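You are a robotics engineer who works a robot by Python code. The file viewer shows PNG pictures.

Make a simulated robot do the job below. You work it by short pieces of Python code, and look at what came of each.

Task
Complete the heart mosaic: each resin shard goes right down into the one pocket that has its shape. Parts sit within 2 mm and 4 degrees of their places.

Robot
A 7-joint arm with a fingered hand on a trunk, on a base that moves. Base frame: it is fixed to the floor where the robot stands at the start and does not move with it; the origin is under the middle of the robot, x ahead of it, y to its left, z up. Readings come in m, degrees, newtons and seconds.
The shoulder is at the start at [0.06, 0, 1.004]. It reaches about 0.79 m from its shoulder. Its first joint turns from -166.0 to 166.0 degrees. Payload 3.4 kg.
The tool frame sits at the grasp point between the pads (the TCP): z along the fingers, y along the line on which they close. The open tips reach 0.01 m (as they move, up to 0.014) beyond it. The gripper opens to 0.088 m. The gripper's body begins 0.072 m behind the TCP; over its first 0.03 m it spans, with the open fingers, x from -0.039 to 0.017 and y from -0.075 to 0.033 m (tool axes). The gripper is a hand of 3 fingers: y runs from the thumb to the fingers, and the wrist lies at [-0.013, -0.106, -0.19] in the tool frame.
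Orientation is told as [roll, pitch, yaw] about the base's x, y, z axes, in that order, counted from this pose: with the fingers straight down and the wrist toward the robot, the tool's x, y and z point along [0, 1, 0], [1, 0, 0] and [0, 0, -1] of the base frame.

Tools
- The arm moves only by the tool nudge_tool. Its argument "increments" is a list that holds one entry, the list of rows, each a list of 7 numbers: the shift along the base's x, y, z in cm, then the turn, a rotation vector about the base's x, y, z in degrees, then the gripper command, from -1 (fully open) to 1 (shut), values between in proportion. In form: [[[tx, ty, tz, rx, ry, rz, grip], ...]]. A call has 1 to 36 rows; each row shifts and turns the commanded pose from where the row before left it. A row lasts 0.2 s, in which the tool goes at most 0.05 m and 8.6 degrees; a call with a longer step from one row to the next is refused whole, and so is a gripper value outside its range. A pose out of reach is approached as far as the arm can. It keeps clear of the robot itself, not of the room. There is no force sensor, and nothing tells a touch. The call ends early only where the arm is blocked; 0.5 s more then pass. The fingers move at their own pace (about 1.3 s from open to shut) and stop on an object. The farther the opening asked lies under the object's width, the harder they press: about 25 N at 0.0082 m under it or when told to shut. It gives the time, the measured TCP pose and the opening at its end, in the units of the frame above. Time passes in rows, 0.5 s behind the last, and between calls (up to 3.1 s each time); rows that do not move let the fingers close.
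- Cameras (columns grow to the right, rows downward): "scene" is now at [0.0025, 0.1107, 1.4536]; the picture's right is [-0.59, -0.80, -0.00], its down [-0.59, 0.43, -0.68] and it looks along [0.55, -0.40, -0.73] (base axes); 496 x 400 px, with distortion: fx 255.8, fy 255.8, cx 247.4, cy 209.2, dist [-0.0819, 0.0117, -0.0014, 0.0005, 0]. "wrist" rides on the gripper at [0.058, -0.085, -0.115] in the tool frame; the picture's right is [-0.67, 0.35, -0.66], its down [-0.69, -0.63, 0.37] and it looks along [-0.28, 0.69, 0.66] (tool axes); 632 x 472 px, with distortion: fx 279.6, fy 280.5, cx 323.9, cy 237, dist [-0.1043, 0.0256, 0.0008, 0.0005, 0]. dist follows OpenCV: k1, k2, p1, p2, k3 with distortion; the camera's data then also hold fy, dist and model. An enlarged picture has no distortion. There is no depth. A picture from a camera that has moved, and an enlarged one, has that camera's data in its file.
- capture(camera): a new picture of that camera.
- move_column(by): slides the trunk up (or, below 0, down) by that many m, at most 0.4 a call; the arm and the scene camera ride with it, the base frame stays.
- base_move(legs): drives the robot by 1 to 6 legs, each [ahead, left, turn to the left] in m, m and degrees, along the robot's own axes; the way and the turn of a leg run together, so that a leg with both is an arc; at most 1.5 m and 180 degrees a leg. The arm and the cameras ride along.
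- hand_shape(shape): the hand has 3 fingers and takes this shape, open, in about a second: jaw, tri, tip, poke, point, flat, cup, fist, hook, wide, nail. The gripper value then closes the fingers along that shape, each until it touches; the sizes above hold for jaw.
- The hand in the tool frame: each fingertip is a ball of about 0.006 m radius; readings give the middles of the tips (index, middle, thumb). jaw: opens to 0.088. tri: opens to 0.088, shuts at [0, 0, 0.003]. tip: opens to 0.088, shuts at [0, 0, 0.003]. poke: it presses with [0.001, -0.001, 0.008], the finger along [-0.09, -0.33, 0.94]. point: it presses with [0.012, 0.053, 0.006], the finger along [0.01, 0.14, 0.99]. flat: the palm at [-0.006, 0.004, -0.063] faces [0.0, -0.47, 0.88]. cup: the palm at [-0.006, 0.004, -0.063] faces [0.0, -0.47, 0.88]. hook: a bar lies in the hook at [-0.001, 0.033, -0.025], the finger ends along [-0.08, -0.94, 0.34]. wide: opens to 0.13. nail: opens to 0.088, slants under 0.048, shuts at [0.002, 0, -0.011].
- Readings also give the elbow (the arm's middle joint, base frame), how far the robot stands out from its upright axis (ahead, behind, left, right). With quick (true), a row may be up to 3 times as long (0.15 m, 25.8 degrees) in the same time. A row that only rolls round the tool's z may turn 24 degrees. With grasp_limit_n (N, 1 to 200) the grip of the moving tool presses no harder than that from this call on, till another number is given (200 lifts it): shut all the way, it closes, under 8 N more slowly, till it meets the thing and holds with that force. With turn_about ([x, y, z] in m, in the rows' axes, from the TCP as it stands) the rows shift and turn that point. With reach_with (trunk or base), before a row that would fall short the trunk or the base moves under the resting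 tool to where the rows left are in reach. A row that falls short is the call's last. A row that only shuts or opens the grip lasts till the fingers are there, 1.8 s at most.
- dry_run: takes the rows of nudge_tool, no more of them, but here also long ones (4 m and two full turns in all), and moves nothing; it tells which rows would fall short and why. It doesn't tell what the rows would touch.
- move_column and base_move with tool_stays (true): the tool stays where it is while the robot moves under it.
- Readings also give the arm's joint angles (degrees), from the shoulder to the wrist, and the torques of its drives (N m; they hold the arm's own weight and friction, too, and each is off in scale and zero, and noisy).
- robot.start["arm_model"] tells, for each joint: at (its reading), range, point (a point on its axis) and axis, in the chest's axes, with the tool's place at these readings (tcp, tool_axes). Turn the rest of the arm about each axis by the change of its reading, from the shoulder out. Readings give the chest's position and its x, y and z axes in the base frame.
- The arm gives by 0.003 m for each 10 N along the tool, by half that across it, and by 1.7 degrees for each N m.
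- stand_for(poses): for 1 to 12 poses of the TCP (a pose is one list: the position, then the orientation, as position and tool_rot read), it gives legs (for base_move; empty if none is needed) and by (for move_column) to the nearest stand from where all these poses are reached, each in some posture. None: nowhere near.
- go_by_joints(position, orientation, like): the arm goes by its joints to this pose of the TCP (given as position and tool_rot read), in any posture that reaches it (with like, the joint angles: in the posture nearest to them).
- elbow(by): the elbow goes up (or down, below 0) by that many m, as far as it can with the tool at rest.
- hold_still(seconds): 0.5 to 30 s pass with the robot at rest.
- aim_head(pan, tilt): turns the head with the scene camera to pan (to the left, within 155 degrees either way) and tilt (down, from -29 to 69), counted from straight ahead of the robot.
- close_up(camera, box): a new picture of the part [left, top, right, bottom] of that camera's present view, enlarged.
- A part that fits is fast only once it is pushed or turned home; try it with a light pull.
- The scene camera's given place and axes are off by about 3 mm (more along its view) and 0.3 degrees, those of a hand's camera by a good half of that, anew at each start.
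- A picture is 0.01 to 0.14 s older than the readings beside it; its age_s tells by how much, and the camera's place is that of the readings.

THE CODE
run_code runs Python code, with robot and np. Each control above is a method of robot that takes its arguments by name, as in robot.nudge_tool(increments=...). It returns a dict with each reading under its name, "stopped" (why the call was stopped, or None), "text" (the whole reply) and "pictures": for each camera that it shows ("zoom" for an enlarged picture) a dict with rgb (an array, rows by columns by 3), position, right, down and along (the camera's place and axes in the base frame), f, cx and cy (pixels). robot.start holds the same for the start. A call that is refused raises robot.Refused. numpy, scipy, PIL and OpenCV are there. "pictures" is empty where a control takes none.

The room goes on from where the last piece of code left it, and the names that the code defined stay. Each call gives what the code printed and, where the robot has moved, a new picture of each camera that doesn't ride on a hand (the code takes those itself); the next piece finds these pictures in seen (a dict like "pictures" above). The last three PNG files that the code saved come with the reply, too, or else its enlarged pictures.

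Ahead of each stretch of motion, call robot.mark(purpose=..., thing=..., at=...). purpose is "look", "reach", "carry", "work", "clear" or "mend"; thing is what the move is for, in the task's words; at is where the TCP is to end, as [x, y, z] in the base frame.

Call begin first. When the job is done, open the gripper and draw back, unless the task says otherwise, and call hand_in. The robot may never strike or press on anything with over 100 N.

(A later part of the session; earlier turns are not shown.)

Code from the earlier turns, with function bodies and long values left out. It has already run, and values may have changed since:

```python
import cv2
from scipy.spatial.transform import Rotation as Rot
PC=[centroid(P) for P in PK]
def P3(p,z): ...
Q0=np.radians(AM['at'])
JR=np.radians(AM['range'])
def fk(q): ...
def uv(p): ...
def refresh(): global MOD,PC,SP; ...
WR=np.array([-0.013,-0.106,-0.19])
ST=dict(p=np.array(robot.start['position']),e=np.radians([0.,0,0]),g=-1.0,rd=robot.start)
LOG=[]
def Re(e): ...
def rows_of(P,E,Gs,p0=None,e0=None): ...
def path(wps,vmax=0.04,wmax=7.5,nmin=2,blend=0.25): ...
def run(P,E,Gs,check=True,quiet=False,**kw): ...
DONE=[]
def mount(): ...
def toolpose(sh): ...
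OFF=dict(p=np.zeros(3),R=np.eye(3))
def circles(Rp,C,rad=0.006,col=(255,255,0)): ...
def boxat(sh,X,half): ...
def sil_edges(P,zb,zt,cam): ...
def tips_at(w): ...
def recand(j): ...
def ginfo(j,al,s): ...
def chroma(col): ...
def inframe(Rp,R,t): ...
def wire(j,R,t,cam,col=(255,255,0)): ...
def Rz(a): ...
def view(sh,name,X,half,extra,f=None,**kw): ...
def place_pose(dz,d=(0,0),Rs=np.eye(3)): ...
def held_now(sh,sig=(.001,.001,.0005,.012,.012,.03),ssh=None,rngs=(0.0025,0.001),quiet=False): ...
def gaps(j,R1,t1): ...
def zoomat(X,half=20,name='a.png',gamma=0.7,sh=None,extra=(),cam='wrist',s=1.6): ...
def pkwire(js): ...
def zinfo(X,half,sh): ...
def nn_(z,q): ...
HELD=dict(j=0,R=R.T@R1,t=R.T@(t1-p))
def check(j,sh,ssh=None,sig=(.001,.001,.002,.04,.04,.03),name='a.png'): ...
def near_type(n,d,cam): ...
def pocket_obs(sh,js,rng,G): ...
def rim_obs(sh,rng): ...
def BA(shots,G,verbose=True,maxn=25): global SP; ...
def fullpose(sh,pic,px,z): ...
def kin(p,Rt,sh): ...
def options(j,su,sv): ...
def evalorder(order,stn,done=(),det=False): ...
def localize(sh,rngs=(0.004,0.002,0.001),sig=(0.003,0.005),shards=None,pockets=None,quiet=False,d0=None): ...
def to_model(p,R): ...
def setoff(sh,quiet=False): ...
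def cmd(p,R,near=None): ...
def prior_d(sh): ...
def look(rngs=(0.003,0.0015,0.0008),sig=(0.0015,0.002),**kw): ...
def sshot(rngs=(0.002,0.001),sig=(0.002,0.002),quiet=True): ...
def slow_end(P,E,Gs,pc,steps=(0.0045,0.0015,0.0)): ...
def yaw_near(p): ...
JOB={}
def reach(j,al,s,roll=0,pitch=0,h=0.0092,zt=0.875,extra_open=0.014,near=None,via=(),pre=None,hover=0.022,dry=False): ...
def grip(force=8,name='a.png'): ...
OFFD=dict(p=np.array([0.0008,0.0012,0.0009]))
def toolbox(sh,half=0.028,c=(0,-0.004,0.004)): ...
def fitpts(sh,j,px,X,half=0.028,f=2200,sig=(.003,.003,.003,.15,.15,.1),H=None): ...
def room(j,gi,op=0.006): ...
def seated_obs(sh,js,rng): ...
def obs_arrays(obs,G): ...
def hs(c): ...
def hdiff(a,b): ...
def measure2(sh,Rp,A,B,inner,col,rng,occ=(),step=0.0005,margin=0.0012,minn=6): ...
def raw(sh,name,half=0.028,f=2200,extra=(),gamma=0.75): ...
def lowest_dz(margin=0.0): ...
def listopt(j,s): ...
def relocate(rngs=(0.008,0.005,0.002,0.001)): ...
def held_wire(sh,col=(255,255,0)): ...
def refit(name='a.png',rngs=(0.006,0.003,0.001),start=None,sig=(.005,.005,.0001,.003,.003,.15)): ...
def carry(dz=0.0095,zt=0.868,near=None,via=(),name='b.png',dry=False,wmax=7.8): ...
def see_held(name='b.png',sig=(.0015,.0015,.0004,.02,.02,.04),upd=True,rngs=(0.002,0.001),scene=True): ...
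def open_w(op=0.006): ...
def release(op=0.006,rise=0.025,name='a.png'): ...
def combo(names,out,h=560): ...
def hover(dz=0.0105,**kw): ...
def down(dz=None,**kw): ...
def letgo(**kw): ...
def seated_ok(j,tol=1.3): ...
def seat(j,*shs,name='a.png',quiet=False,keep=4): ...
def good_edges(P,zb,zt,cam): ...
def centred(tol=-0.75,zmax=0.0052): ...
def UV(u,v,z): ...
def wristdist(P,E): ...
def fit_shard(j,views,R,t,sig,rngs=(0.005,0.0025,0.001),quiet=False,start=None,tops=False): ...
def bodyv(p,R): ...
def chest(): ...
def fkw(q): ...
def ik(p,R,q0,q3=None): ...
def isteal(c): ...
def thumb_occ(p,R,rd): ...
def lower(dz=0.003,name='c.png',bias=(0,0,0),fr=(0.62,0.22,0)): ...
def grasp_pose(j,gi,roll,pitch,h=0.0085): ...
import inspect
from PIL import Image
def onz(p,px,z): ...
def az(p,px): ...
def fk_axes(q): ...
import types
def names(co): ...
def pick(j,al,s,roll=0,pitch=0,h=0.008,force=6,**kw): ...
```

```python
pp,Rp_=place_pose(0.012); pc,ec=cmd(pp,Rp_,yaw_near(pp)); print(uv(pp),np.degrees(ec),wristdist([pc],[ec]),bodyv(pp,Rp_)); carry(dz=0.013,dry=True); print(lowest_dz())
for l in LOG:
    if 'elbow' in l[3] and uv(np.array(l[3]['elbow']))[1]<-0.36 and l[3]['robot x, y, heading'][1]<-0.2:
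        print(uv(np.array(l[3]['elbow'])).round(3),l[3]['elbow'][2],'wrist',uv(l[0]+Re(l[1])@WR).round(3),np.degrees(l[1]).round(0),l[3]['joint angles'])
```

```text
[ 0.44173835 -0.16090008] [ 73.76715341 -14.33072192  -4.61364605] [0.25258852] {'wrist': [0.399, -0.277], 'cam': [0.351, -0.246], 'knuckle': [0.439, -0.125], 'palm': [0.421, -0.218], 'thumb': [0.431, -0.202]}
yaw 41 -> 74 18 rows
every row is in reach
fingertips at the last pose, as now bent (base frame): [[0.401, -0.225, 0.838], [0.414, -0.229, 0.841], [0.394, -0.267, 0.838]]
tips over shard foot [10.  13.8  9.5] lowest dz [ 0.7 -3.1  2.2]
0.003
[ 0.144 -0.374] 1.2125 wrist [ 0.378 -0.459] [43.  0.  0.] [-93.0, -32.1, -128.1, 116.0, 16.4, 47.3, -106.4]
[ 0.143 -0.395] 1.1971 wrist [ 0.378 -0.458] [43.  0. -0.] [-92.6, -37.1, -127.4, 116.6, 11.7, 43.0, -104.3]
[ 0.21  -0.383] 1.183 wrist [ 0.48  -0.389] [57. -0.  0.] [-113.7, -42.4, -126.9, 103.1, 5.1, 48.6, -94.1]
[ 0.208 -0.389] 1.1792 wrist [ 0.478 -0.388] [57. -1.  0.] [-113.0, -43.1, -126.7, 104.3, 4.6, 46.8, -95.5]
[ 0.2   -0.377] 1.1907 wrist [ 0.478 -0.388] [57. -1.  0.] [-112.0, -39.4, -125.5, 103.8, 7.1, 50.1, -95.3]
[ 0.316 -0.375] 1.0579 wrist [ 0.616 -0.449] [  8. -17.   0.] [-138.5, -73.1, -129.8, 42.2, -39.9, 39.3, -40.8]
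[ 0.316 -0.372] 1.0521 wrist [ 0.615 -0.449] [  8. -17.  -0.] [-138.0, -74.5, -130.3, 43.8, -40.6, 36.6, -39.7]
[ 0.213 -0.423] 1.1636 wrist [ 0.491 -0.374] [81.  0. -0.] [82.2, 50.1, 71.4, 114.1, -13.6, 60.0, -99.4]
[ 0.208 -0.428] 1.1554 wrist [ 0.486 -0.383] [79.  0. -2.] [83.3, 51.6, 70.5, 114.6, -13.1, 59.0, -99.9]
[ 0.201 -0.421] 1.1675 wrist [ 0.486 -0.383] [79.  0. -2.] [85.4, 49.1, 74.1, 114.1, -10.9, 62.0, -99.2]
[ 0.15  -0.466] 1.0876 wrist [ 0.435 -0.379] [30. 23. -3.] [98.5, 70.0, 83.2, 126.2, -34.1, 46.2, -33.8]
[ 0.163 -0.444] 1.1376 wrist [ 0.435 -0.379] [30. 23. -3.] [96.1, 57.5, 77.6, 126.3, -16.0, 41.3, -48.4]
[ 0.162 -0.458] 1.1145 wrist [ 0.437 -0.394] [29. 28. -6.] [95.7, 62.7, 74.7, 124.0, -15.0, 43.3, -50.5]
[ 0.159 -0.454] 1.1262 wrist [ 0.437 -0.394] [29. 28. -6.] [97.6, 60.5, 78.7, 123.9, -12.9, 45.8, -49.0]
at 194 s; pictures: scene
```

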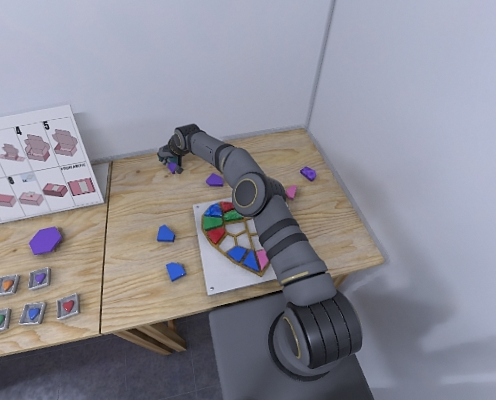

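```python
d=robot.dry_run(increments=[[[0,0,1,0,0,0,1]]]); print({k:v for k,v in d.items() if k!='pictures'})
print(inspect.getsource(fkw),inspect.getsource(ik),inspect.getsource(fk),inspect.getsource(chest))
for l in LOG[-62:]:
    print(np.round(l[3]['t'],1),uv(np.array(l[3]['elbow'])).round(3),l[3]['elbow'][2],'wr',uv(l[0]+Re(l[1])@WR).round(3),np.degrees(l[1]).round(0),l[3]['joint angles'])
```

```text
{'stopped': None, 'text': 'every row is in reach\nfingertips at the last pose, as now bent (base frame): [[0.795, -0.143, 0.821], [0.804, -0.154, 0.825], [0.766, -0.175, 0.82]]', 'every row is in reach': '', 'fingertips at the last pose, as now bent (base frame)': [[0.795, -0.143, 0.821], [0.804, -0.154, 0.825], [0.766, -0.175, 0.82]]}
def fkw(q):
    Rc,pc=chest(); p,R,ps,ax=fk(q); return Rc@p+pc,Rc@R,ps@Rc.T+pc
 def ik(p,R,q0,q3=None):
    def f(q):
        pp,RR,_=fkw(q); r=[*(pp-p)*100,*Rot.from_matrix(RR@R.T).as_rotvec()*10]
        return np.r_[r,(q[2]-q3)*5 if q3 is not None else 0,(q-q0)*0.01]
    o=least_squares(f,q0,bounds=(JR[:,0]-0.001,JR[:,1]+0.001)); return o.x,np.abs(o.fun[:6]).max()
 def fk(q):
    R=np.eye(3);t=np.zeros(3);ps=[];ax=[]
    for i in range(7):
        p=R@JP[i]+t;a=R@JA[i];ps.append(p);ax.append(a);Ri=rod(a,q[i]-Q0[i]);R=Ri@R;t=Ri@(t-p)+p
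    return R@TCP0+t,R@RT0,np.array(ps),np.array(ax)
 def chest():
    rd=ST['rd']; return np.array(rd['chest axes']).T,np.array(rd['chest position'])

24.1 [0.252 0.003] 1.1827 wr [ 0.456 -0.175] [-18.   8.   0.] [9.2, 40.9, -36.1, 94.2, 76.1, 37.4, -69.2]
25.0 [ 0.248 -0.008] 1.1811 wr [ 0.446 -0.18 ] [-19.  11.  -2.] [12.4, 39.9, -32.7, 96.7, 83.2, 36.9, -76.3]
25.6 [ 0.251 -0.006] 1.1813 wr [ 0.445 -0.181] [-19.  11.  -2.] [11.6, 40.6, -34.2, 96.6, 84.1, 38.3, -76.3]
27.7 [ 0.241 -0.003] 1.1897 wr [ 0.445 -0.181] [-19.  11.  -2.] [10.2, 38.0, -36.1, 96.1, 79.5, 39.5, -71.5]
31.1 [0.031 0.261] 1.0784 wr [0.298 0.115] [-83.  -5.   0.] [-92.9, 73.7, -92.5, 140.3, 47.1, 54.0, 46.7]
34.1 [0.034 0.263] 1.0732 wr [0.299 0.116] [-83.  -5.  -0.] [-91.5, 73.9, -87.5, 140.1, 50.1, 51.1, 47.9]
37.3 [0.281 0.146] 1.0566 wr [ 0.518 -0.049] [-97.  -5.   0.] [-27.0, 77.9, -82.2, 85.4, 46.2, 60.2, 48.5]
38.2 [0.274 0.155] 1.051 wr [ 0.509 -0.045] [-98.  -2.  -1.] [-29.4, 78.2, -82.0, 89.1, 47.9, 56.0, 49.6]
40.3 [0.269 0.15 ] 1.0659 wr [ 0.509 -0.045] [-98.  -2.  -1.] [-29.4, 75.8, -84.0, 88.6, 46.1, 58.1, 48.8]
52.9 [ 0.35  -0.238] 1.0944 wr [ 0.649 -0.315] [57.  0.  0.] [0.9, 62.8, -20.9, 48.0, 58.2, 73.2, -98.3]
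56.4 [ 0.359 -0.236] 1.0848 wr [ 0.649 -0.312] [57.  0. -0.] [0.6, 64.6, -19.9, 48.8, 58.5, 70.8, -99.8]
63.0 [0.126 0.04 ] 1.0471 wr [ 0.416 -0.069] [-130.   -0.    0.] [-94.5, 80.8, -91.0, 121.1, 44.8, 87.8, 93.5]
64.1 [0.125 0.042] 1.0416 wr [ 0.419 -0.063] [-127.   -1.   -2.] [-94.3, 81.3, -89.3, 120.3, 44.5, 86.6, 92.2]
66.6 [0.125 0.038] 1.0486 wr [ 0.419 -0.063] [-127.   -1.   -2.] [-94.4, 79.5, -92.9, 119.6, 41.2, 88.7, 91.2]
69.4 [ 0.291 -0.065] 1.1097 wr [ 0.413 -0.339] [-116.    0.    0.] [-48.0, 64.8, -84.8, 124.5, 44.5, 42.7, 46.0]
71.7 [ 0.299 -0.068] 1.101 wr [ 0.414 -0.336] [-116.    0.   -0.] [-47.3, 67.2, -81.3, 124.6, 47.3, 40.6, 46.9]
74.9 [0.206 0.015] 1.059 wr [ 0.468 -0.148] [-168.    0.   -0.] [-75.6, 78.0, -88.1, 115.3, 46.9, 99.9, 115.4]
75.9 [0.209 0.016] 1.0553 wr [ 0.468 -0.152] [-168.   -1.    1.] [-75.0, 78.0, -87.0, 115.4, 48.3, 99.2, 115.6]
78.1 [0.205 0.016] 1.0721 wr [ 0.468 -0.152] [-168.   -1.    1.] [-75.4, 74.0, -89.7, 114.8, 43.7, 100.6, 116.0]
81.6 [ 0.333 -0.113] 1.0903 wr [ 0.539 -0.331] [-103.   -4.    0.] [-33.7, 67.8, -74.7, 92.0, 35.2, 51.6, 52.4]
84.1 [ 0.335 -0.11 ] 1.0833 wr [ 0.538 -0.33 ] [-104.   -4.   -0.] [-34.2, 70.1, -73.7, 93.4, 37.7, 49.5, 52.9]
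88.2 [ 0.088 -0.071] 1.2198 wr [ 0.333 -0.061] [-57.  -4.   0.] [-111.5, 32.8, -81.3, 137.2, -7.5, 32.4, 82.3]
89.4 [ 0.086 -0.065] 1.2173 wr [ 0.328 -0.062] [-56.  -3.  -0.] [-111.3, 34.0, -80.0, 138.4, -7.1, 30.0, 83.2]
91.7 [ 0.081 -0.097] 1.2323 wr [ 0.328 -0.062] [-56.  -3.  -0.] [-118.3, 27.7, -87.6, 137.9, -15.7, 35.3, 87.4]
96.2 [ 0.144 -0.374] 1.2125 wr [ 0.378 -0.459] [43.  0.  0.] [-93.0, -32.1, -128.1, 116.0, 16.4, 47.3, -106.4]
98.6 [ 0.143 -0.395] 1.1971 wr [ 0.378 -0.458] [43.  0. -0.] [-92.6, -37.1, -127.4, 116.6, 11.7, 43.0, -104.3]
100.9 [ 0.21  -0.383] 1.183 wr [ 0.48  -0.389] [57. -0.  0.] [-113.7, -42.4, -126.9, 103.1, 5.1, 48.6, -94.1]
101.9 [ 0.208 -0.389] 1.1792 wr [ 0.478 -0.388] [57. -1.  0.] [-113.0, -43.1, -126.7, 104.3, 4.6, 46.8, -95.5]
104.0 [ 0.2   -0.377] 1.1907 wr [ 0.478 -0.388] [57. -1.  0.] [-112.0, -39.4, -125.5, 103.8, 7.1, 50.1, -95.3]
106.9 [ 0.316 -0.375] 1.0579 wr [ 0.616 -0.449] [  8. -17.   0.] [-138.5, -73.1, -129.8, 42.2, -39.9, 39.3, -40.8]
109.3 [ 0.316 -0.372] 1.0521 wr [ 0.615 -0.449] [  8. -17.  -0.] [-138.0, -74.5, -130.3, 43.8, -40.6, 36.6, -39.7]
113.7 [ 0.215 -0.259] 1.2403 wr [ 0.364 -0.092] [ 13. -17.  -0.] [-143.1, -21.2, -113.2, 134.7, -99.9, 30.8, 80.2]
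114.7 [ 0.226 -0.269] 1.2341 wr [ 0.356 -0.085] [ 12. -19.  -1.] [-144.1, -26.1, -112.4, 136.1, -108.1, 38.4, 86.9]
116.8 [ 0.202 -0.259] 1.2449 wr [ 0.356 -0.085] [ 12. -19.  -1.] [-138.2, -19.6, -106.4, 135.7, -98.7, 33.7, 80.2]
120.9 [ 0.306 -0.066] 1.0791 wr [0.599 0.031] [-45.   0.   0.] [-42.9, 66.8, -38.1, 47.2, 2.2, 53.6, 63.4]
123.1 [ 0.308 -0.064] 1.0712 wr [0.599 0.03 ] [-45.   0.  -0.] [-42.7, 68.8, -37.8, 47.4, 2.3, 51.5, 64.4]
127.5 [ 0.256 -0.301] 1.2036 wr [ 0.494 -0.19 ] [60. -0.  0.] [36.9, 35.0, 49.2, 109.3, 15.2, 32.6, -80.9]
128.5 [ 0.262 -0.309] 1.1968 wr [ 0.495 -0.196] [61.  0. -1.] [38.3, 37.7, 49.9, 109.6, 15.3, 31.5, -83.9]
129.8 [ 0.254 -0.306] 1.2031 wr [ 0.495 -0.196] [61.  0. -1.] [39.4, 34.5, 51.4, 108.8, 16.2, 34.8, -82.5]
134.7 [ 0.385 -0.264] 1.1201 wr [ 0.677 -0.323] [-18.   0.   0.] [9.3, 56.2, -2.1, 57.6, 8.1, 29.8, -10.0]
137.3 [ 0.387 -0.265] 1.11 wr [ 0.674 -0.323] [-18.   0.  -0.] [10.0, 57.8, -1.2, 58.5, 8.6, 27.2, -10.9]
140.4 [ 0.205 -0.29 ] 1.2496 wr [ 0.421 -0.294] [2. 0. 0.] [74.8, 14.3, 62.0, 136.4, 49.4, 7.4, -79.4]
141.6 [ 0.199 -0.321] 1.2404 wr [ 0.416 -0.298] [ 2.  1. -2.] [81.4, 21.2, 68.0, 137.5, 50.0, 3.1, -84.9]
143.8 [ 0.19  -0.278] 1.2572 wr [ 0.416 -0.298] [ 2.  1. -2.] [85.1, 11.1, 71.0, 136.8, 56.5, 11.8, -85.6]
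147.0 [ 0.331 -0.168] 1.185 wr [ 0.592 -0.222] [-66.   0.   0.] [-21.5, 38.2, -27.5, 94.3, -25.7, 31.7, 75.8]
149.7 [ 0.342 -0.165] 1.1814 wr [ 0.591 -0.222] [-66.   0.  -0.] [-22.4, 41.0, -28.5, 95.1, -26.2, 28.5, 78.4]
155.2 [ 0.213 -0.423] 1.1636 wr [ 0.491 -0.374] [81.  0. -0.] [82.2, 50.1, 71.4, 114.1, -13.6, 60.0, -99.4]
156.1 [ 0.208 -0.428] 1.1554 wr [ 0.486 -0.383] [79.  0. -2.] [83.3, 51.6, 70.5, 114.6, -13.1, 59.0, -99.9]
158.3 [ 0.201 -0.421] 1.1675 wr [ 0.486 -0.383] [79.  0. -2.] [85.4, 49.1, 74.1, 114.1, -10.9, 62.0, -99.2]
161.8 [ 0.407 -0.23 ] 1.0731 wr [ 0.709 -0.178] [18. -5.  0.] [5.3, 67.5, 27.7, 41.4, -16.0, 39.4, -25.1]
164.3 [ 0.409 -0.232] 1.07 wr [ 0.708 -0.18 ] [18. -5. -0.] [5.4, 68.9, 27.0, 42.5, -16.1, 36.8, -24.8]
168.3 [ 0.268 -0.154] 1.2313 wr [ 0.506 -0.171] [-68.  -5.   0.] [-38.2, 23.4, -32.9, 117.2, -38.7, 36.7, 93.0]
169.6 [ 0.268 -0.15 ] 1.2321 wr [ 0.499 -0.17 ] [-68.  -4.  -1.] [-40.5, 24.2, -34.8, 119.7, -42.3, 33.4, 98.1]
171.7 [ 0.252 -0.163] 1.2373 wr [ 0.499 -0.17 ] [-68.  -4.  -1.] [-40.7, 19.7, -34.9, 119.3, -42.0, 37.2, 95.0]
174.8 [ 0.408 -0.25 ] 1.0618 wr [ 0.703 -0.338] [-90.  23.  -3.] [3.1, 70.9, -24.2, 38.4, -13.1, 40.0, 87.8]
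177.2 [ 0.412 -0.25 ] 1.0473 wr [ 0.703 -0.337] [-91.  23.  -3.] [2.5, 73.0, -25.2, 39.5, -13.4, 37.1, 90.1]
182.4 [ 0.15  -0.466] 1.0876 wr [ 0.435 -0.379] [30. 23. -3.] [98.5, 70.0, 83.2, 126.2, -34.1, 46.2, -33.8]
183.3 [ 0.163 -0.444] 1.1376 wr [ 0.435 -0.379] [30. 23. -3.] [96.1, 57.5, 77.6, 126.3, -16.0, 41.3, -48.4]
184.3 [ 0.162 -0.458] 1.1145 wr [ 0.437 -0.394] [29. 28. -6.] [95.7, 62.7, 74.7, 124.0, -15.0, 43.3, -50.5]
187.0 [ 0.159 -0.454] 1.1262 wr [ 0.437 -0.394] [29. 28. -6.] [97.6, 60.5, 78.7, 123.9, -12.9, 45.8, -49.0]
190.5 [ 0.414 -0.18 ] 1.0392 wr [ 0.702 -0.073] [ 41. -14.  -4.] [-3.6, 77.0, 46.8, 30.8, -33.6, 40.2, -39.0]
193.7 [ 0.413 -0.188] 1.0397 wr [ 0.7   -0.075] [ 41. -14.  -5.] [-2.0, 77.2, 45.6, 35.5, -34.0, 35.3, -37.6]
at 194 s; pictures: scene
```

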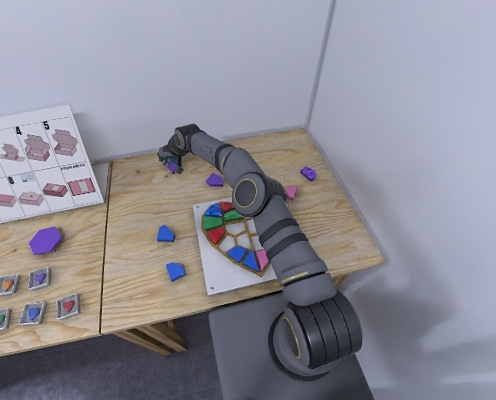

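```python
print(Q0,JR[:2])
def simik(q,P,E,w,k=0.0,qn=None,sub=2,rd=None):
    rd=rd or ST['rd']; Rc=np.array(rd['chest axes']).T; pc_=np.array(rd['chest position']); out=[]; q=q.copy(); Wi=1/np.asarray(w)
    for p,e in zip(P,E):
        Rt=Rc.T@Re(e); pt=Rc.T@(p-pc_)
        for it in range(sub):
            pp,RR,ps,ax=fk(q); J=np.r_[np.cross(ax,pp-ps).T,ax.T*0.3]; er=np.r_[pt-pp,0.3*Rot.from_matrix(Rt@RR.T).as_rotvec()]
            JW=Wi[:,None]*J.T; Ji=JW@np.linalg.inv(J@JW+1e-5*np.eye(6)); dq=Ji@er
            if k and it==0: dq+=(np.eye(7)-Ji@J)@(k*Wi*(qn-q))
            q=np.clip(q+dq,JR[:,0],JR[:,1])
        out.append(Rc@fk(q)[2][3]+pc_)
    return q,np.array(out)
MV=[]
for a,b in zip(LOG[:-1],LOG[1:]):
    if a[3]['t']>52 and np.linalg.norm(a[0]-b[0])>0.1 and a[3]['joint angles'][1]>0 and b[3]['joint angles'][1]>0:
        f=np.linspace(0,1,25)[1:,None]; P=a[0]*(1-f)+b[0]*f; P[:,2]+=np.minimum(1,np.minimum(f,1-f)[:,0]*8)*(0.87-P[:,2]); MV.append((a[3],b[3],P,a[1]*(1-f)+b[1]*f))
def errs(w,k=0,qn=None): return np.array([simik(np.radians(a['joint angles']),P,E,w,k,qn,rd=a)[1][-1]-np.array(b['elbow']) for a,b,P,E in MV])
import time; t_=time.time(); e_=errs(np.ones(7)); print(time.time()-t_,[ (b['t'],int(np.linalg.norm(x)*1e3)) for (a,b,_,_),x in zip(MV,e_)])
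```

```text
[-0.17592919 -0.24609142 -1.72176731  1.6692329   0.40561452  1.43221718 -1.60866997] [[-2.86233997  2.86233997]
 [-1.46607657  2.05948852]]
0.39032530784606934 [(63.0, 6), (69.4, 3), (74.9, 19), (81.6, 6), (88.2, 111), (127.5, 3), (134.7, 104), (140.4, 3), (147.0, 20), (155.2, 11), (161.8, 5), (168.3, 5), (174.8, 2), (182.4, 10), (190.5, 5)]
at 194 s; pictures: none, as the robot has not moved
```

```python
def elbow_path(P,E,verbose=True):
    P=np.array(P);E=np.array(E); P2=np.r_[[ST['p']],P]; E2=np.r_[[ST['e']],E]; t=np.linspace(0,len(P),2*len(P)+1)[1:]
    Pi=np.array([np.interp(t,np.arange(len(P2)),P2[:,i]) for i in range(3)]).T; Ei=np.array([np.interp(t,np.arange(len(P2)),E2[:,i]) for i in range(3)]).T
    q,el_=simik(np.radians(ST['rd']['joint angles']),Pi,Ei,np.ones(7)); U=np.array([uv(x) for x in el_])
    if verbose: print('elbow foreseen: end',U[-1].round(3),'z %.3f'%el_[-1,2],'min v %.3f min z %.3f'%(U[:,1].min(),el_[:,2].min()),'q',np.degrees(q).round(0),'wrist dist %.3f..%.3f'%(wristdist(P,E).min(),wristdist(P,E).max()))
    return U[:,1].min()
_dry=robot.dry_run
def dry_path(P,E,Gs):
    print(robot.dry_run(increments=[rows_of(P,E,Gs)])['text'].split('\nfingertips')[0]); return elbow_path(P,E)
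for n in ('reach','carry'):
    src=inspect.getsource(globals()[n]).replace("if dry: print(robot.dry_run(increments=[rows_of(P,E,Gs)])['text']); return","if dry: return dry_path(P,E,Gs)")
    import linecache; fn='<re_%s>'%n; linecache.cache[fn]=(len(src),None,src.splitlines(True),fn); exec(compile(src,fn,'exec'),globals())
carry(dz=0.013,dry=True)
```

```text
yaw 41 -> 74 18 rows
every row is in reach
elbow foreseen: end [ 0.164 -0.444] z 1.141 min v -0.444 min z 1.041 q [ 96.  58.  90. 143. -32.  31. -75.] wrist dist 0.252..0.564
at 194 s; pictures: scene
```

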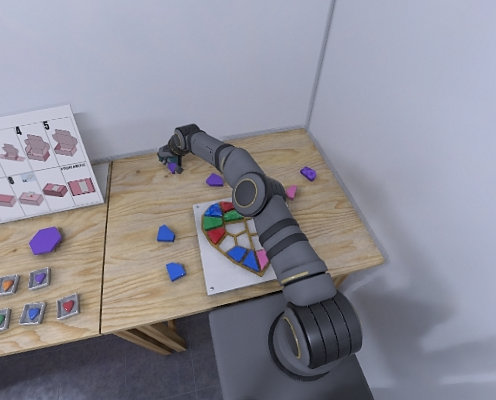

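```python
for u,v,z,yaw,roll in [(0.62,-0.08,0.87,74,-14),(0.62,-0.08,0.87,41,-14),(0.55,-0.03,0.87,58,-14),(0.62,-0.16,0.87,58,-14),(0.6,-0.08,0.92,58,-14),(0.6,-0.08,0.87,58,-30),(0.6,-0.08,0.87,58,0),(0.5,-0.04,0.87,74,-14),(0.5,-0.04,0.87,50,-14)]:
    print(u,v,z,yaw,roll,end=' '); carry(dz=0.013,dry=True,via=[(UV(u,v,z),np.radians([yaw,roll,-4]))])
```

```text
0.62 -0.08 0.87 74 -14 yaw 41 -> 74 18 rows
every row is in reach
elbow foreseen: end [ 0.165 -0.439] z 1.148 min v -0.439 min z 1.041 q [ 96.  56.  90. 143. -28.  30. -78.] wrist dist 0.252..0.564
0.62 -0.08 0.87 41 -14 yaw 41 -> 74 18 rows
every row is in reach
elbow foreseen: end [ 0.164 -0.451] z 1.129 min v -0.451 min z 1.041 q [ 96.  61.  90. 143. -37.  32. -71.] wrist dist 0.252..0.564
0.55 -0.03 0.87 58 -14 yaw 41 -> 74 19 rows
every row is in reach
elbow foreseen: end [ 0.164 -0.45 ] z 1.131 min v -0.450 min z 1.041 q [ 96.  61.  90. 143. -36.  32. -71.] wrist dist 0.252..0.564
0.62 -0.16 0.87 58 -14 yaw 41 -> 74 18 rows
every row is in reach
elbow foreseen: end [ 0.165 -0.441] z 1.146 min v -0.441 min z 1.041 q [ 96.  57.  90. 143. -29.  30. -77.] wrist dist 0.252..0.564
0.6 -0.08 0.92 58 -14 yaw 41 -> 74 18 rows
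every row is in reach
elbow foreseen: end [ 0.165 -0.442] z 1.144 min v -0.442 min z 1.041 q [ 96.  57.  90. 143. -31.  30. -76.] wrist dist 0.252..0.564
0.6 -0.08 0.87 58 -30 yaw 41 -> 74 18 rows
every row is in reach
elbow foreseen: end [ 0.163 -0.458] z 1.115 min v -0.458 min z 1.041 q [ 96.  65.  91. 143. -42.  34. -66.] wrist dist 0.252..0.564
0.6 -0.08 0.87 58 0 yaw 41 -> 74 18 rows
every row is in reach
elbow foreseen: end [ 0.165 -0.441] z 1.146 min v -0.441 min z 1.041 q [ 96.  57.  90. 143. -29.  30. -77.] wrist dist 0.252..0.564
0.5 -0.04 0.87 74 -14 yaw 41 -> 74 19 rows
every row is in reach
elbow foreseen: end [ 0.164 -0.446] z 1.137 min v -0.446 min z 1.041 q [ 96.  59.  90. 143. -34.  31. -74.] wrist dist 0.252..0.564
0.5 -0.04 0.87 50 -14 yaw 41 -> 74 19 rows
every row is in reach
elbow foreseen: end [ 0.163 -0.457] z 1.118 min v -0.457 min z 1.041 q [ 96.  64.  91. 143. -41.  34. -67.] wrist dist 0.252..0.564
at 194 s; pictures: scene
```

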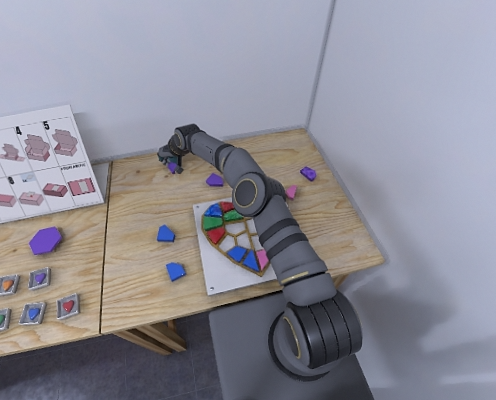

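```python
def carry_path(dz,via,zt=0.868,near=None):
    OFF['p']=OFFD['p'].copy(); OFF['R']=np.eye(3)
    pp,Rp_=place_pose(dz); pc,ec=cmd(pp,Rp_,yaw_near(pp) if near is None else near); p0=ST['p'].copy(); dirv=(pc-p0)*[1,1,0]; L=np.linalg.norm(dirv); dirv/=L
    w=[(P3(p0,0.845),ST['e'],1),(P3(p0+dirv*0.025,zt),ST['e']+(ec-ST['e'])*min(0.1,0.15/max(abs(ec[0]-ST['e'][0]),1e-3)),1)]+[(np.array(p),np.array(e),1) for p,e in via]+[(P3(pc-dirv*0.008,zt),ec,1),(pc+[0,0,0.009],ec,1)]
    return slow_end(*path(w,vmax=0.035,wmax=7.8),pc)
res=[]
for u in (0.70,0.64,0.56):
  for v in (-0.10,-0.16,-0.2):
    for z in (0.87,0.91):
      for yaw in (60,74):
        for roll in (-14,-4):
          for pitch in (-4,6,-14):
            P,E,Gs=carry_path(0.013,[(UV(u,v,z),np.radians([yaw,roll,pitch]))]); res.append((round(elbow_path(P,E,False),3),len(P),u,v,z,yaw,roll,pitch))
res.sort(reverse=True); print(*res[:12],sep='\n'); print([r_ for r_ in res if r_[1]<=19][:8])
```

```text
(np.float64(-0.427), 21, 0.7, -0.2, 0.91, 74, -4, 6)
(np.float64(-0.429), 21, 0.7, -0.2, 0.91, 74, -14, 6)
(np.float64(-0.429), 21, 0.7, -0.2, 0.91, 60, -4, 6)
(np.float64(-0.429), 21, 0.7, -0.2, 0.87, 74, -4, 6)
(np.float64(-0.429), 20, 0.7, -0.16, 0.91, 74, -4, 6)
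(np.float64(-0.429), 20, 0.64, -0.2, 0.91, 74, -4, 6)
(np.float64(-0.43), 21, 0.7, -0.2, 0.91, 74, -4, -4)
(np.float64(-0.43), 20, 0.7, -0.16, 0.91, 74, -14, 6)
(np.float64(-0.43), 19, 0.7, -0.1, 0.91, 74, -4, 6)
(np.float64(-0.43), 19, 0.7, -0.16, 0.87, 74, -4, 6)
(np.float64(-0.43), 19, 0.64, -0.16, 0.91, 74, -4, 6)
(np.float64(-0.431), 21, 0.7, -0.2, 0.91, 60, -14, 6)
[(np.float64(-0.43), 19, 0.7, -0.1, 0.91, 74, -4, 6), (np.float64(-0.43), 19, 0.7, -0.16, 0.87, 74, -4, 6), (np.float64(-0.43), 19, 0.64, -0.16, 0.91, 74, -4, 6), (np.float64(-0.432), 19, 0.7, -0.1, 0.91, 74, -14, 6), (np.float64(-0.432), 19, 0.7, -0.1, 0.87, 74, -4, 6), (np.float64(-0.432), 19, 0.7, -0.16, 0.87, 74, -14, 6), (np.float64(-0.432), 19, 0.7, -0.16, 0.87, 60, -4, 6), (np.float64(-0.432), 19, 0.64, -0.16, 0.91, 74, -14, 6)]
at 194 s; pictures: none, as the robot has not moved
```

```python
via=[(UV(0.68,-0.10,0.885),np.radians([74,-8,3]))]
if carry(dz=0.013,dry=True,via=via)>-0.437:
    sh=hover(dz=0.013,via=via); print(uv(np.array(ST['rd']['elbow'])),ST['rd']['stands out'])
```

```text
yaw 41 -> 74 18 rows
every row is in reach
elbow foreseen: end [ 0.166 -0.433] z 1.157 min v -0.433 min z 1.041 q [ 96.  54.  89. 143. -24.  29. -82.] wrist dist 0.252..0.564
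yaw 41 -> 74 18 rows
q [94.9, 54.3, 89.3, 142.3, -26.2, 29.6, -79.8] elbow [0.0752, -0.4596, 1.1545] trunk [-0.476, 0.114]
loc: edges {'P': 25, 'R': 6, 'S': 19, 'D': 15} med 0.83 out 2 dp [-0.6 -0.8  0.1] drot [-0.03  0.01  0.01] sd [0.05 0.05 0.04]
tool seen [ 0.4003 -0.247   0.8399] [ 74.48 -14.26  -3.26] off mm [ 0.3   1.41 -1.13] deg [-0.64  0.12  0.5 ]
as held: mm [ 0.79  0.66 12.19] deg [-0.64  0.12  0.5 ]
shard fit ['0t 2b 3b 4t', '1b 2b 3t 3v'] res [0.2 0.3 0.9 1.  0.4 0.3 0.9 0.6] d [-1.  -0.6  0.4  0.1  3.5  0.3] +- [0.2 0.2 0.2 0.8 0.4 0.4]
shard to pocket mm [-0.19  0.09 12.64] deg [-0.6   3.6   0.75] gaps [0.39 0.28 0.55 0.32 0.57]
w 0.0285 tips over floor [21.9 25.6 22. ]
[ 0.16759721 -0.43450935] [0.368, 0.278, 0.268, 0.291]
at 198 s; pictures: scene, a.png
```

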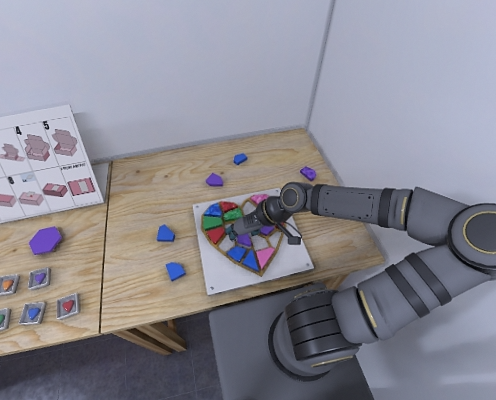

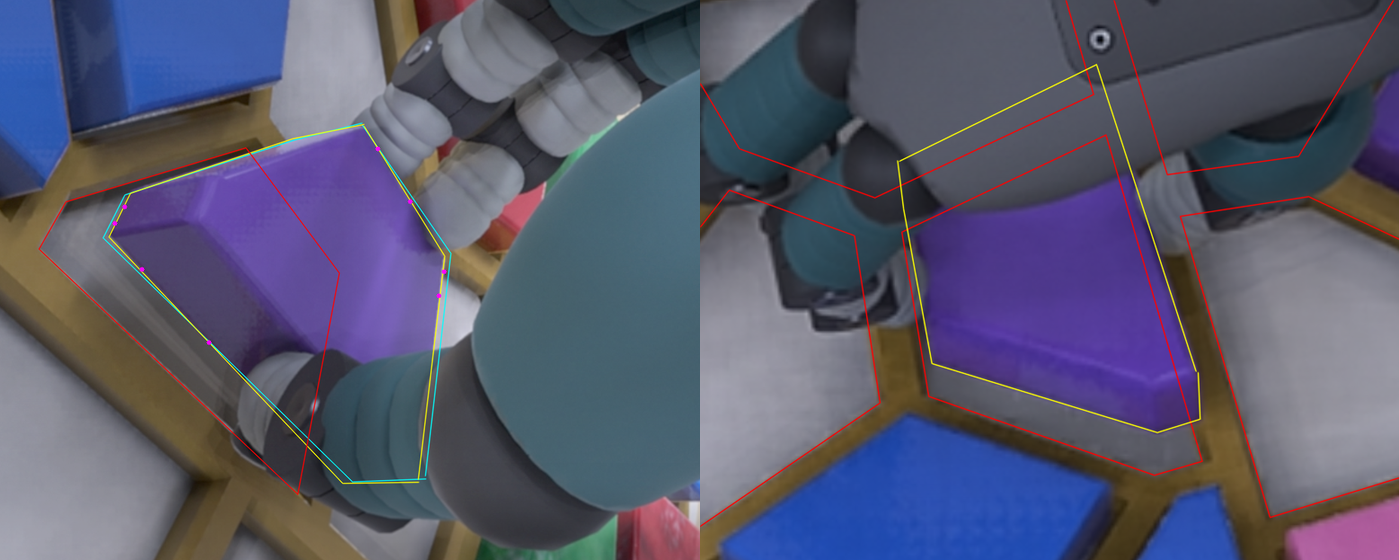

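```python
def down_dry(dz=None,fr=(0.75,0.35,0.08,0),Rs=np.eye(3)):
    dz=lowest_dz(-0.0005) if dz is None else dz
    pp,Rp_=place_pose(dz,Rs=Rs); pc,ec=cmd(pp,Rp_); p0=ST['p'].copy(); P=[P3(pc,pc[2]+f*(p0[2]-pc[2])) for f in fr]; print(np.degrees(ec).round(1))
    return dry_path(P,[ec]*len(fr),[1]*len(fr))
down_dry()
```

```text
tips over shard foot [ 9.7 14.2  8.9] lowest dz [ 0.4 -4.   2.2]
[ 73.5 -17.5  -5.5]
every row is in reach
elbow foreseen: end [ 0.157 -0.442] z 1.144 min v -0.442 min z 1.144 q [ 98.  57.  87. 145. -28.  25. -83.] wrist dist 0.241..0.241
at 198 s; pictures: scene
```

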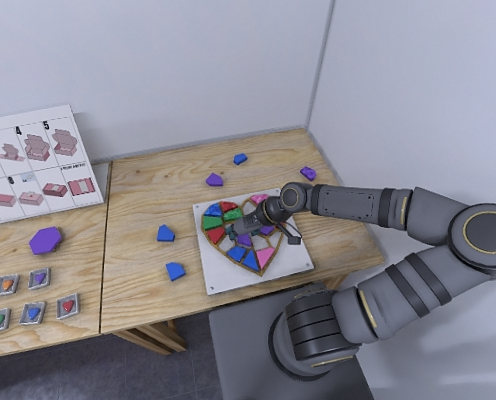

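```python
sh=down(); print(uv(np.array(ST['rd']['elbow'])),ST['rd']['stands out'])
if centred(): letgo(op=0.005)
```

```text
tips over shard foot [ 9.7 14.2  8.9] lowest dz [ 0.4 -4.   2.2]
loc: edges {'P': 20, 'R': 6, 'S': 20, 'D': 15} med 0.78 out 1 dp [ 0.7 -1.  -0.9] drot [ 0.07 -0.    0.01] sd [0.05 0.04 0.03]
tool seen [ 0.3993 -0.2461  0.8311] [ 73.54 -17.8   -5.19] off mm [-0.13  2.59 -0.41] deg [-0.35 -0.2   0.05]
as held: mm [-0.38  1.25  3.7 ] deg [ 0.29 -0.32 -0.45]
shard fit ['0t 2b 3b 4t', '1b 2b 3t 3v'] res [0.7 0.2 1.3 0.2 0.5 0.3 0.7 1.8] d [-0.8 -0.1  0.6 -0.7  2.3 -0.1] +- [0.2 0.2 0.2 0.7 0.3 0.4]
shard to pocket mm [-1.21  1.17  4.3 ] deg [-0.4   2.03 -0.57] gaps [-0.25 -1.28 -0.86  1.23  1.66]
w 0.0284 tips over floor [13.6 18.1 12.5]
[ 0.15920512 -0.43932731] [0.366, 0.278, 0.268, 0.297]
NOT centred -1.27791815794992
at 199 s; pictures: scene, b.png
```

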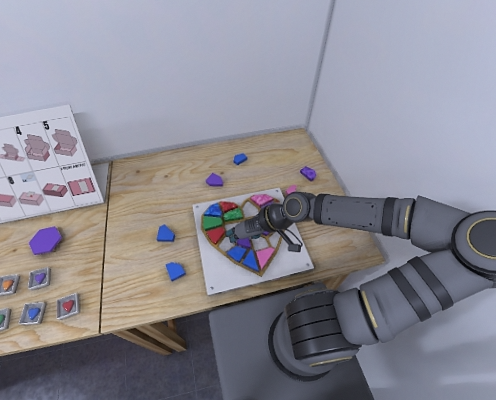

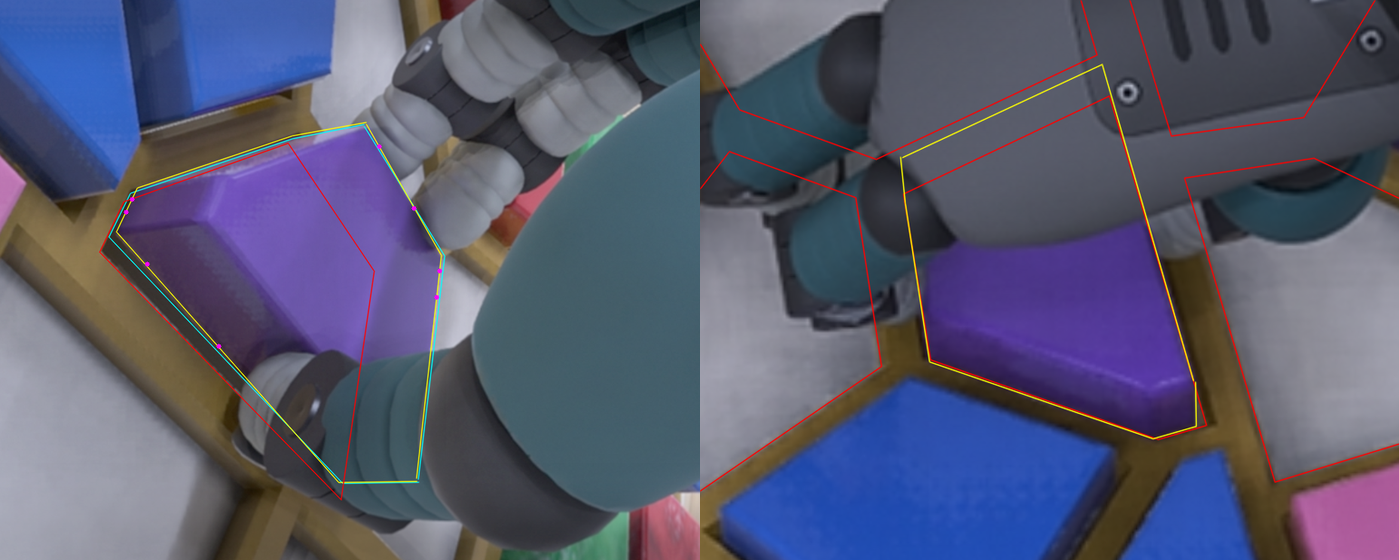

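```python
def shift(d,name='b.png',n=2):
    p=ST['p']+np.array(d); run([ST['p']+np.array(d)*(i+1)/n for i in range(n)],[ST['e']]*n,[1]*n,quiet=True)
    R1,t1=JOB['pose']; p_,R_=toolpose(JOB['last']); HELD.update(R=R_.T@R1,t=R_.T@(t1-p_))
    sh=see_held('t1.png',upd=False,rngs=(0.0012,0.0008)); combo(['t1.png','s_t1.png'],name); return sh
sh=shift([0.0011,-0.0013,-0.0006])
if centred(): letgo(op=0.005)
```

```text
loc: edges {'P': 20, 'R': 6, 'S': 20, 'D': 15} med 0.84 out 1 dp [-0.  -0.1 -0.8] drot [ 0.02 -0.02  0.04] sd [0.05 0.04 0.03]
tool seen [ 0.399  -0.2471  0.8307] [ 73.53 -17.78  -5.12] off mm [-1.52  2.92 -0.22] deg [-0.41 -0.16  0.05]
as held: mm [-1.5   0.19  3.91] deg [-0.46  2.07 -0.57]
shard fit ['0t 2b 3b 4t', '1b 2b 3t 3v'] res [0.5 1.1 1.4 0.4 0.4 0.5 1.  0.2] d [ 0.1  0.3  0.2 -1.  -0.4 -0.5] +- [0.2 0.2 0.2 0.7 0.4 0.4]
shard to pocket mm [-1.42  0.45  4.09] deg [-1.48  1.65 -1.08] gaps [ 0.41 -1.11 -1.08  0.26  1.8 ]
w 0.0285 tips over floor [12.  17.2 12.1]
NOT centred -1.1087234178971395
at 200 s; pictures: scene, b.png
```

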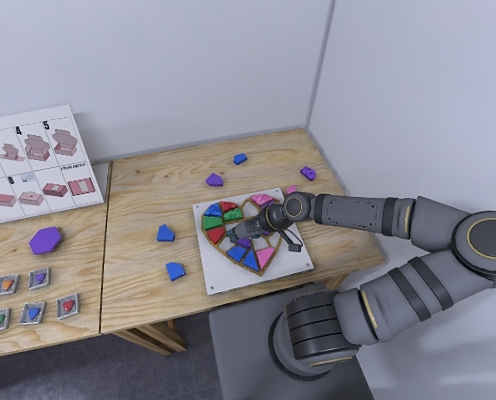

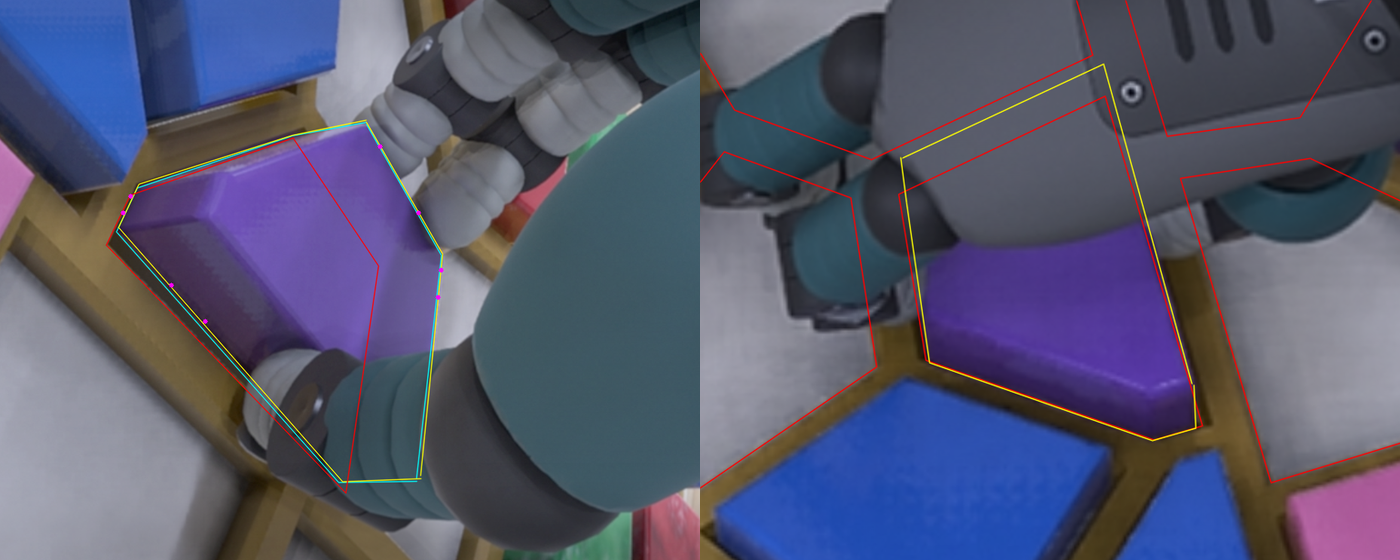

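```python
print(ST['rd']['position'],ST['p'],ST['rd']['joint angles'],LOG[-2][3]['position'],LOG[-2][3]['joint angles'])
sh=shift([0.0015,-0.0003,0]); print(ST['rd']['position'],ST['rd']['joint angles'])
if centred(): letgo(op=0.005)
```

```text
[0.3989, -0.2479, 0.8303] [ 0.4005457  -0.24998268  0.83094486] [97.1, 56.2, 86.9, 145.4, -28.6, 24.2, -82.2] [0.4005, -0.2454, 0.8305] [97.0, 56.2, 87.0, 145.6, -28.6, 24.0, -82.1]
loc: edges {'P': 23, 'R': 6, 'S': 20, 'D': 15} med 0.78 out 1 dp [-0.5  0.1 -1.3] drot [-0.02 -0.05 -0.09] sd [0.04 0.04 0.03]
tool seen [ 0.4011 -0.2483  0.8309] [ 73.6  -17.76  -5.15] off mm [-0.9   2.03 -0.04] deg [-0.38 -0.15  0.11]
as held: mm [ 0.7  -0.74  4.27] deg [-1.44  1.66 -1.02]
shard fit ['0t 2b 3b 4t', '1b 2b 3t 3v'] res [0.3 0.2 0.2 0.2 0.9 0.1 0.9 0.3] d [-0.5  0.1 -0.1  0.3  0.5  1.2] +- [0.2 0.2 0.2 0.7 0.4 0.5]
shard to pocket mm [ 0.23 -0.61  4.17] deg [-1.1   2.19  0.22] gaps [ 1.08  1.18  0.98 -0.02  0.34]
w 0.0285 tips over floor [12.2 17.4 12.2]
[0.4016, -0.2489, 0.8299] [96.6, 56.4, 86.7, 144.9, -28.6, 24.5, -82.3]
loc: edges {'P': 24, 'R': 6, 'S': 20, 'D': 16} med 0.69 out 3 dp [ 0.7 -0.5 -0.7] drot [ 0.04 -0.07  0.06] sd [0.05 0.05 0.04]
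tool seen [ 0.4019 -0.2474  0.8553] [ 73.53 -17.8   -5.16] off mm [-0.15  2.89 -0.67] deg [-0.38 -0.19  0.04]
shard fit ['3t 3v 4t', '0t 4t 4v'] res [0.5 0.5 0.9 0.5 0.2 0.5] d [ 0.1 -0.2 -0.2  1.4 -1.   0. ] +- [0.2 0.2 0.4 1.5 0.9 0.4]
seat 14 corner heights [ 0.5  0.2 -0.7 -0.9 -0.2] +-0.4 | flat fit [ 0.14 -0.34] 0.3 deg edges 6 res med 0.7 max 2.0 min gap 0.17
at 202 s; pictures: scene, c.png
```

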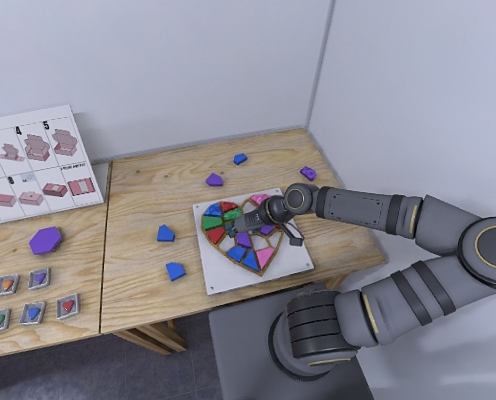

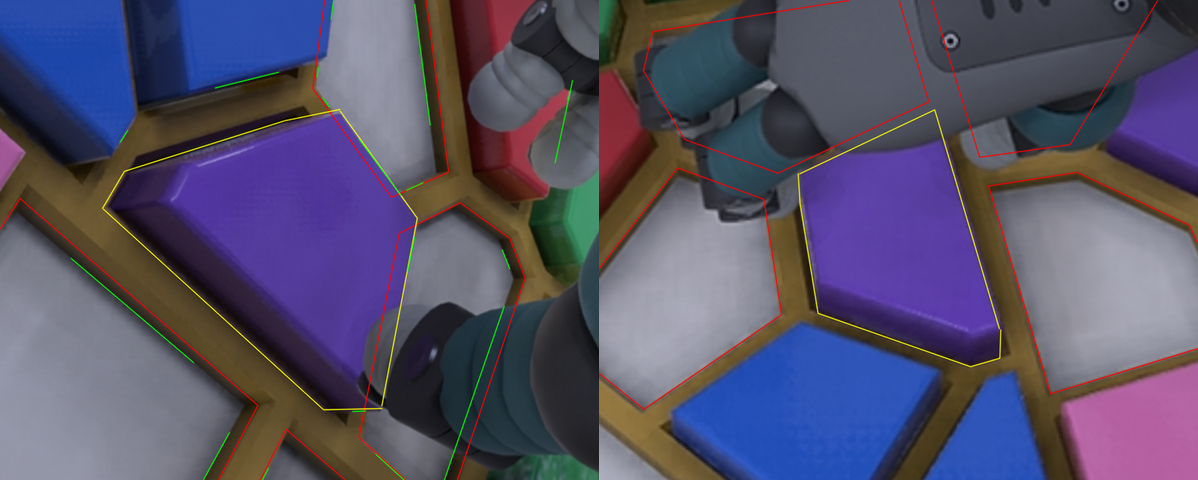

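```python
listopt(11,'B2'); gi=ginfo(11,122,-0.002); print(gi['w'],gi['angs'],gi['e']); room(11,gi); print(bodyv(*grasp_pose(11,gi,8,0,0.008)))
OFFD['p']=np.array([-0.0004,0.0012,-0.0003])
reach(11,122,-0.002,roll=8,h=0.008,dry=True)
def plan_plot(js,name='a.png',sc=4200):
    im=np.full((900,1000,3),255,np.uint8); c0=np.mean([PC[k] for k in range(20)],0)
    T=lambda X:np.round(np.c_[500-(np.atleast_2d(X)[:,1]-c0[1])*sc,450-(np.atleast_2d(X)[:,0]-c0[0])*sc]).astype(np.int32)
    for k in range(20):
        if k in DONE: cv2.fillPoly(im,[T(MOD[k]+PC[k])],(190,190,220))
        cv2.polylines(im,[T(MOD[k]+PC[k])],True,(0,0,0),1); cv2.putText(im,str(k),tuple(int(x) for x in T(PC[k])[0]),0,0.6,(200,0,0),2)
    for j,al,s in js:
        gi=ginfo(j,al,s)
        for X,col in zip(gi['X'],((255,0,0),(0,160,0),(0,0,255))): cv2.circle(im,tuple(int(x) for x in T(X+PC[j])[0]),int(0.006*sc),col,1)
    Image.fromarray(im).save(name)
plan_plot([(11,122,-0.002),(8,261,0),(17,243,-0.006),(10,337,0.002),(15,79,0),(3,72,0.008)])
```

```text
11 B2 [(((8,), ()), 5.7, 'al122 s-2 a9 e5 r8 p0'), (((9,), (16,)), 10.8, 'al-158 s-2 a10 e5 r0 p0'), (((9,), (14,)), 19.0, 'al-126 s12 a22 e3 r-8 p0'), (((), (14,)), 19.6, 'al-86 s-4 a20 e5 r-28 p0'), (((14,), ()), 20.7, 'al99 s9 a26 e5 r20 p0')]
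0.049234512329101573 [ 9. -9. -9.] [4.8 5.6 5.9]
tip centres to seated shards ['12.2(14)', '15.2(16)', '15.4(9)'] | to things on the table ['72', '151', '147']
{'wrist': [0.689, -0.159], 'cam': [0.771, -0.142], 'knuckle': [0.773, -0.28], 'palm': [0.723, -0.205], 'thumb': [0.75, -0.202]}
grasp 11 w 49.2 [ 9. -9. -9.] [4.8 5.6 5.9] skew 2.1
yaw 73 -> -75
every row is in reach
elbow foreseen: end [ 0.386 -0.137] z 1.093 min v -0.437 min z 1.093 q [-25.  64. -39.  54.   2.  49.  76.] wrist dist 0.244..0.540
at 202 s; pictures: scene, a.png
```

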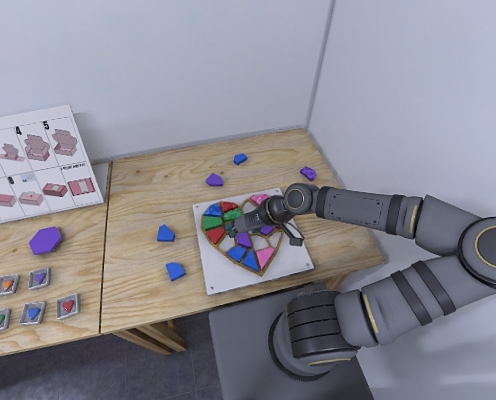

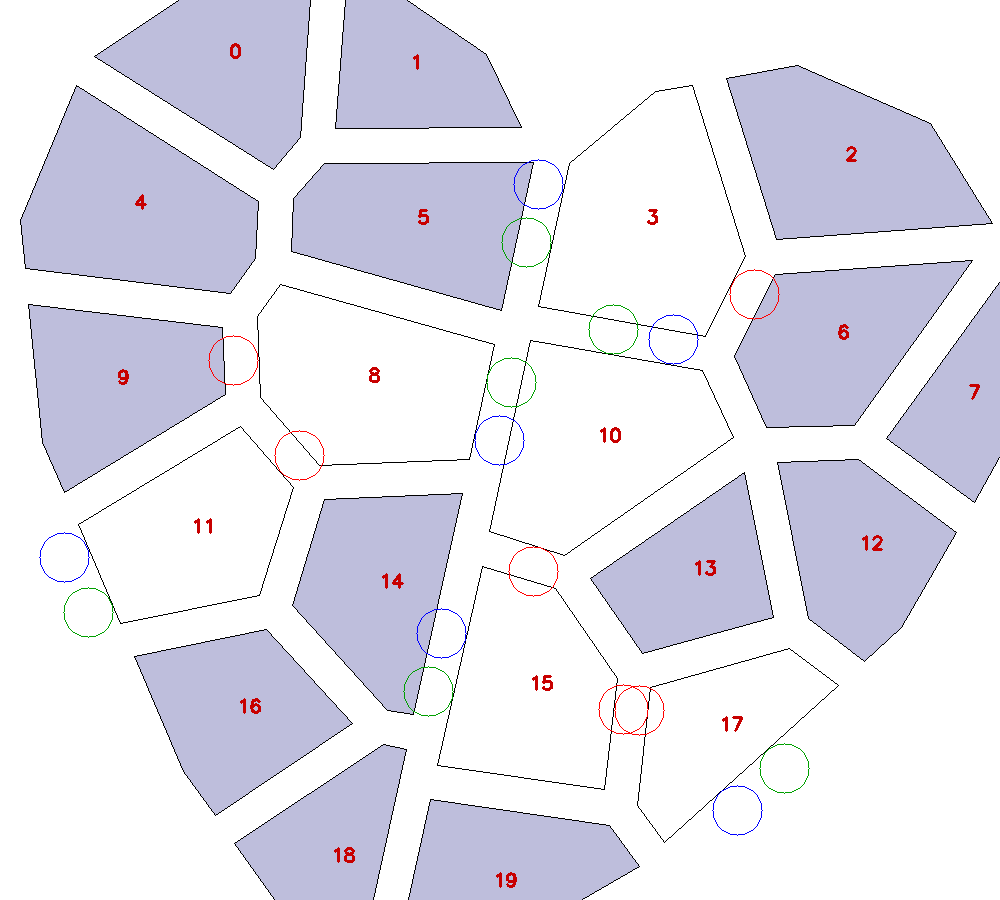

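```python
pick(11,122,-0.002,roll=8,h=0.008)
```

```text
tip centres to seated shards ['12.2(14)', '15.2(16)', '15.4(9)'] | to things on the table ['72', '151', '147']
grasp 11 w 49.2 [ 9. -9. -9.] [4.8 5.6 5.9] skew 2.1
yaw 73 -> -75
loc: edges {'P': 0, 'R': 0, 'S': 13, 'D': 0} med 0.56 out 0 dp [ 0.4 -0.7 -1.7] drot [ 0.03  0.07 -0.  ] sd [0.3  0.27 0.3 ]
tool seen [ 0.7078 -0.3886  0.8357] [-74.66   8.     0.25] off mm [ 0.57  1.54 -0.14] deg [0.24 0.07 0.59]
q [-21.6, 61.8, -31.0, 54.2, -7.4, 48.9, 79.6] trunk [-0.476, 0.114]
shard fit ['0t 1t 2b 2v 3b 4t'] res [0.4 1.2 0.3 0.1 0.2 0.8] d [-0.   0.   0.  -0.  -0.   0.1] +- [0.1 0.1 0.1 0.1 0.1 0.3]
few edges
tool seen [ 0.7071 -0.3877  0.8134] [-75.16   7.97   0.17] off mm [ 0.77  2.7  -0.27] deg [0.4  0.14 0.68]
w 0.0447 miss mm [ 0.2  1.2 -0.1] tip heights [8.7 7.  9.6] [[0.005, 0.0286, 0.0033], [-0.0083, 0.0275, 0.0032], [-0.0003, -0.0282, 0.0018]]
shard fit ['0t 1t 2b 2v 4t'] res [1.1 1.3 2.2 0.4 4.4] d [-3.5  1.3  0.1  0.1  0.  -0.9] +- [0.1 0.1 0.1 0.2 0.2 0.4]
grasp centre in tool [1.8 0.9 2.6]
elbow [ 0.39167314 -0.14619385]
at 211 s; pictures: scene, a.png
```

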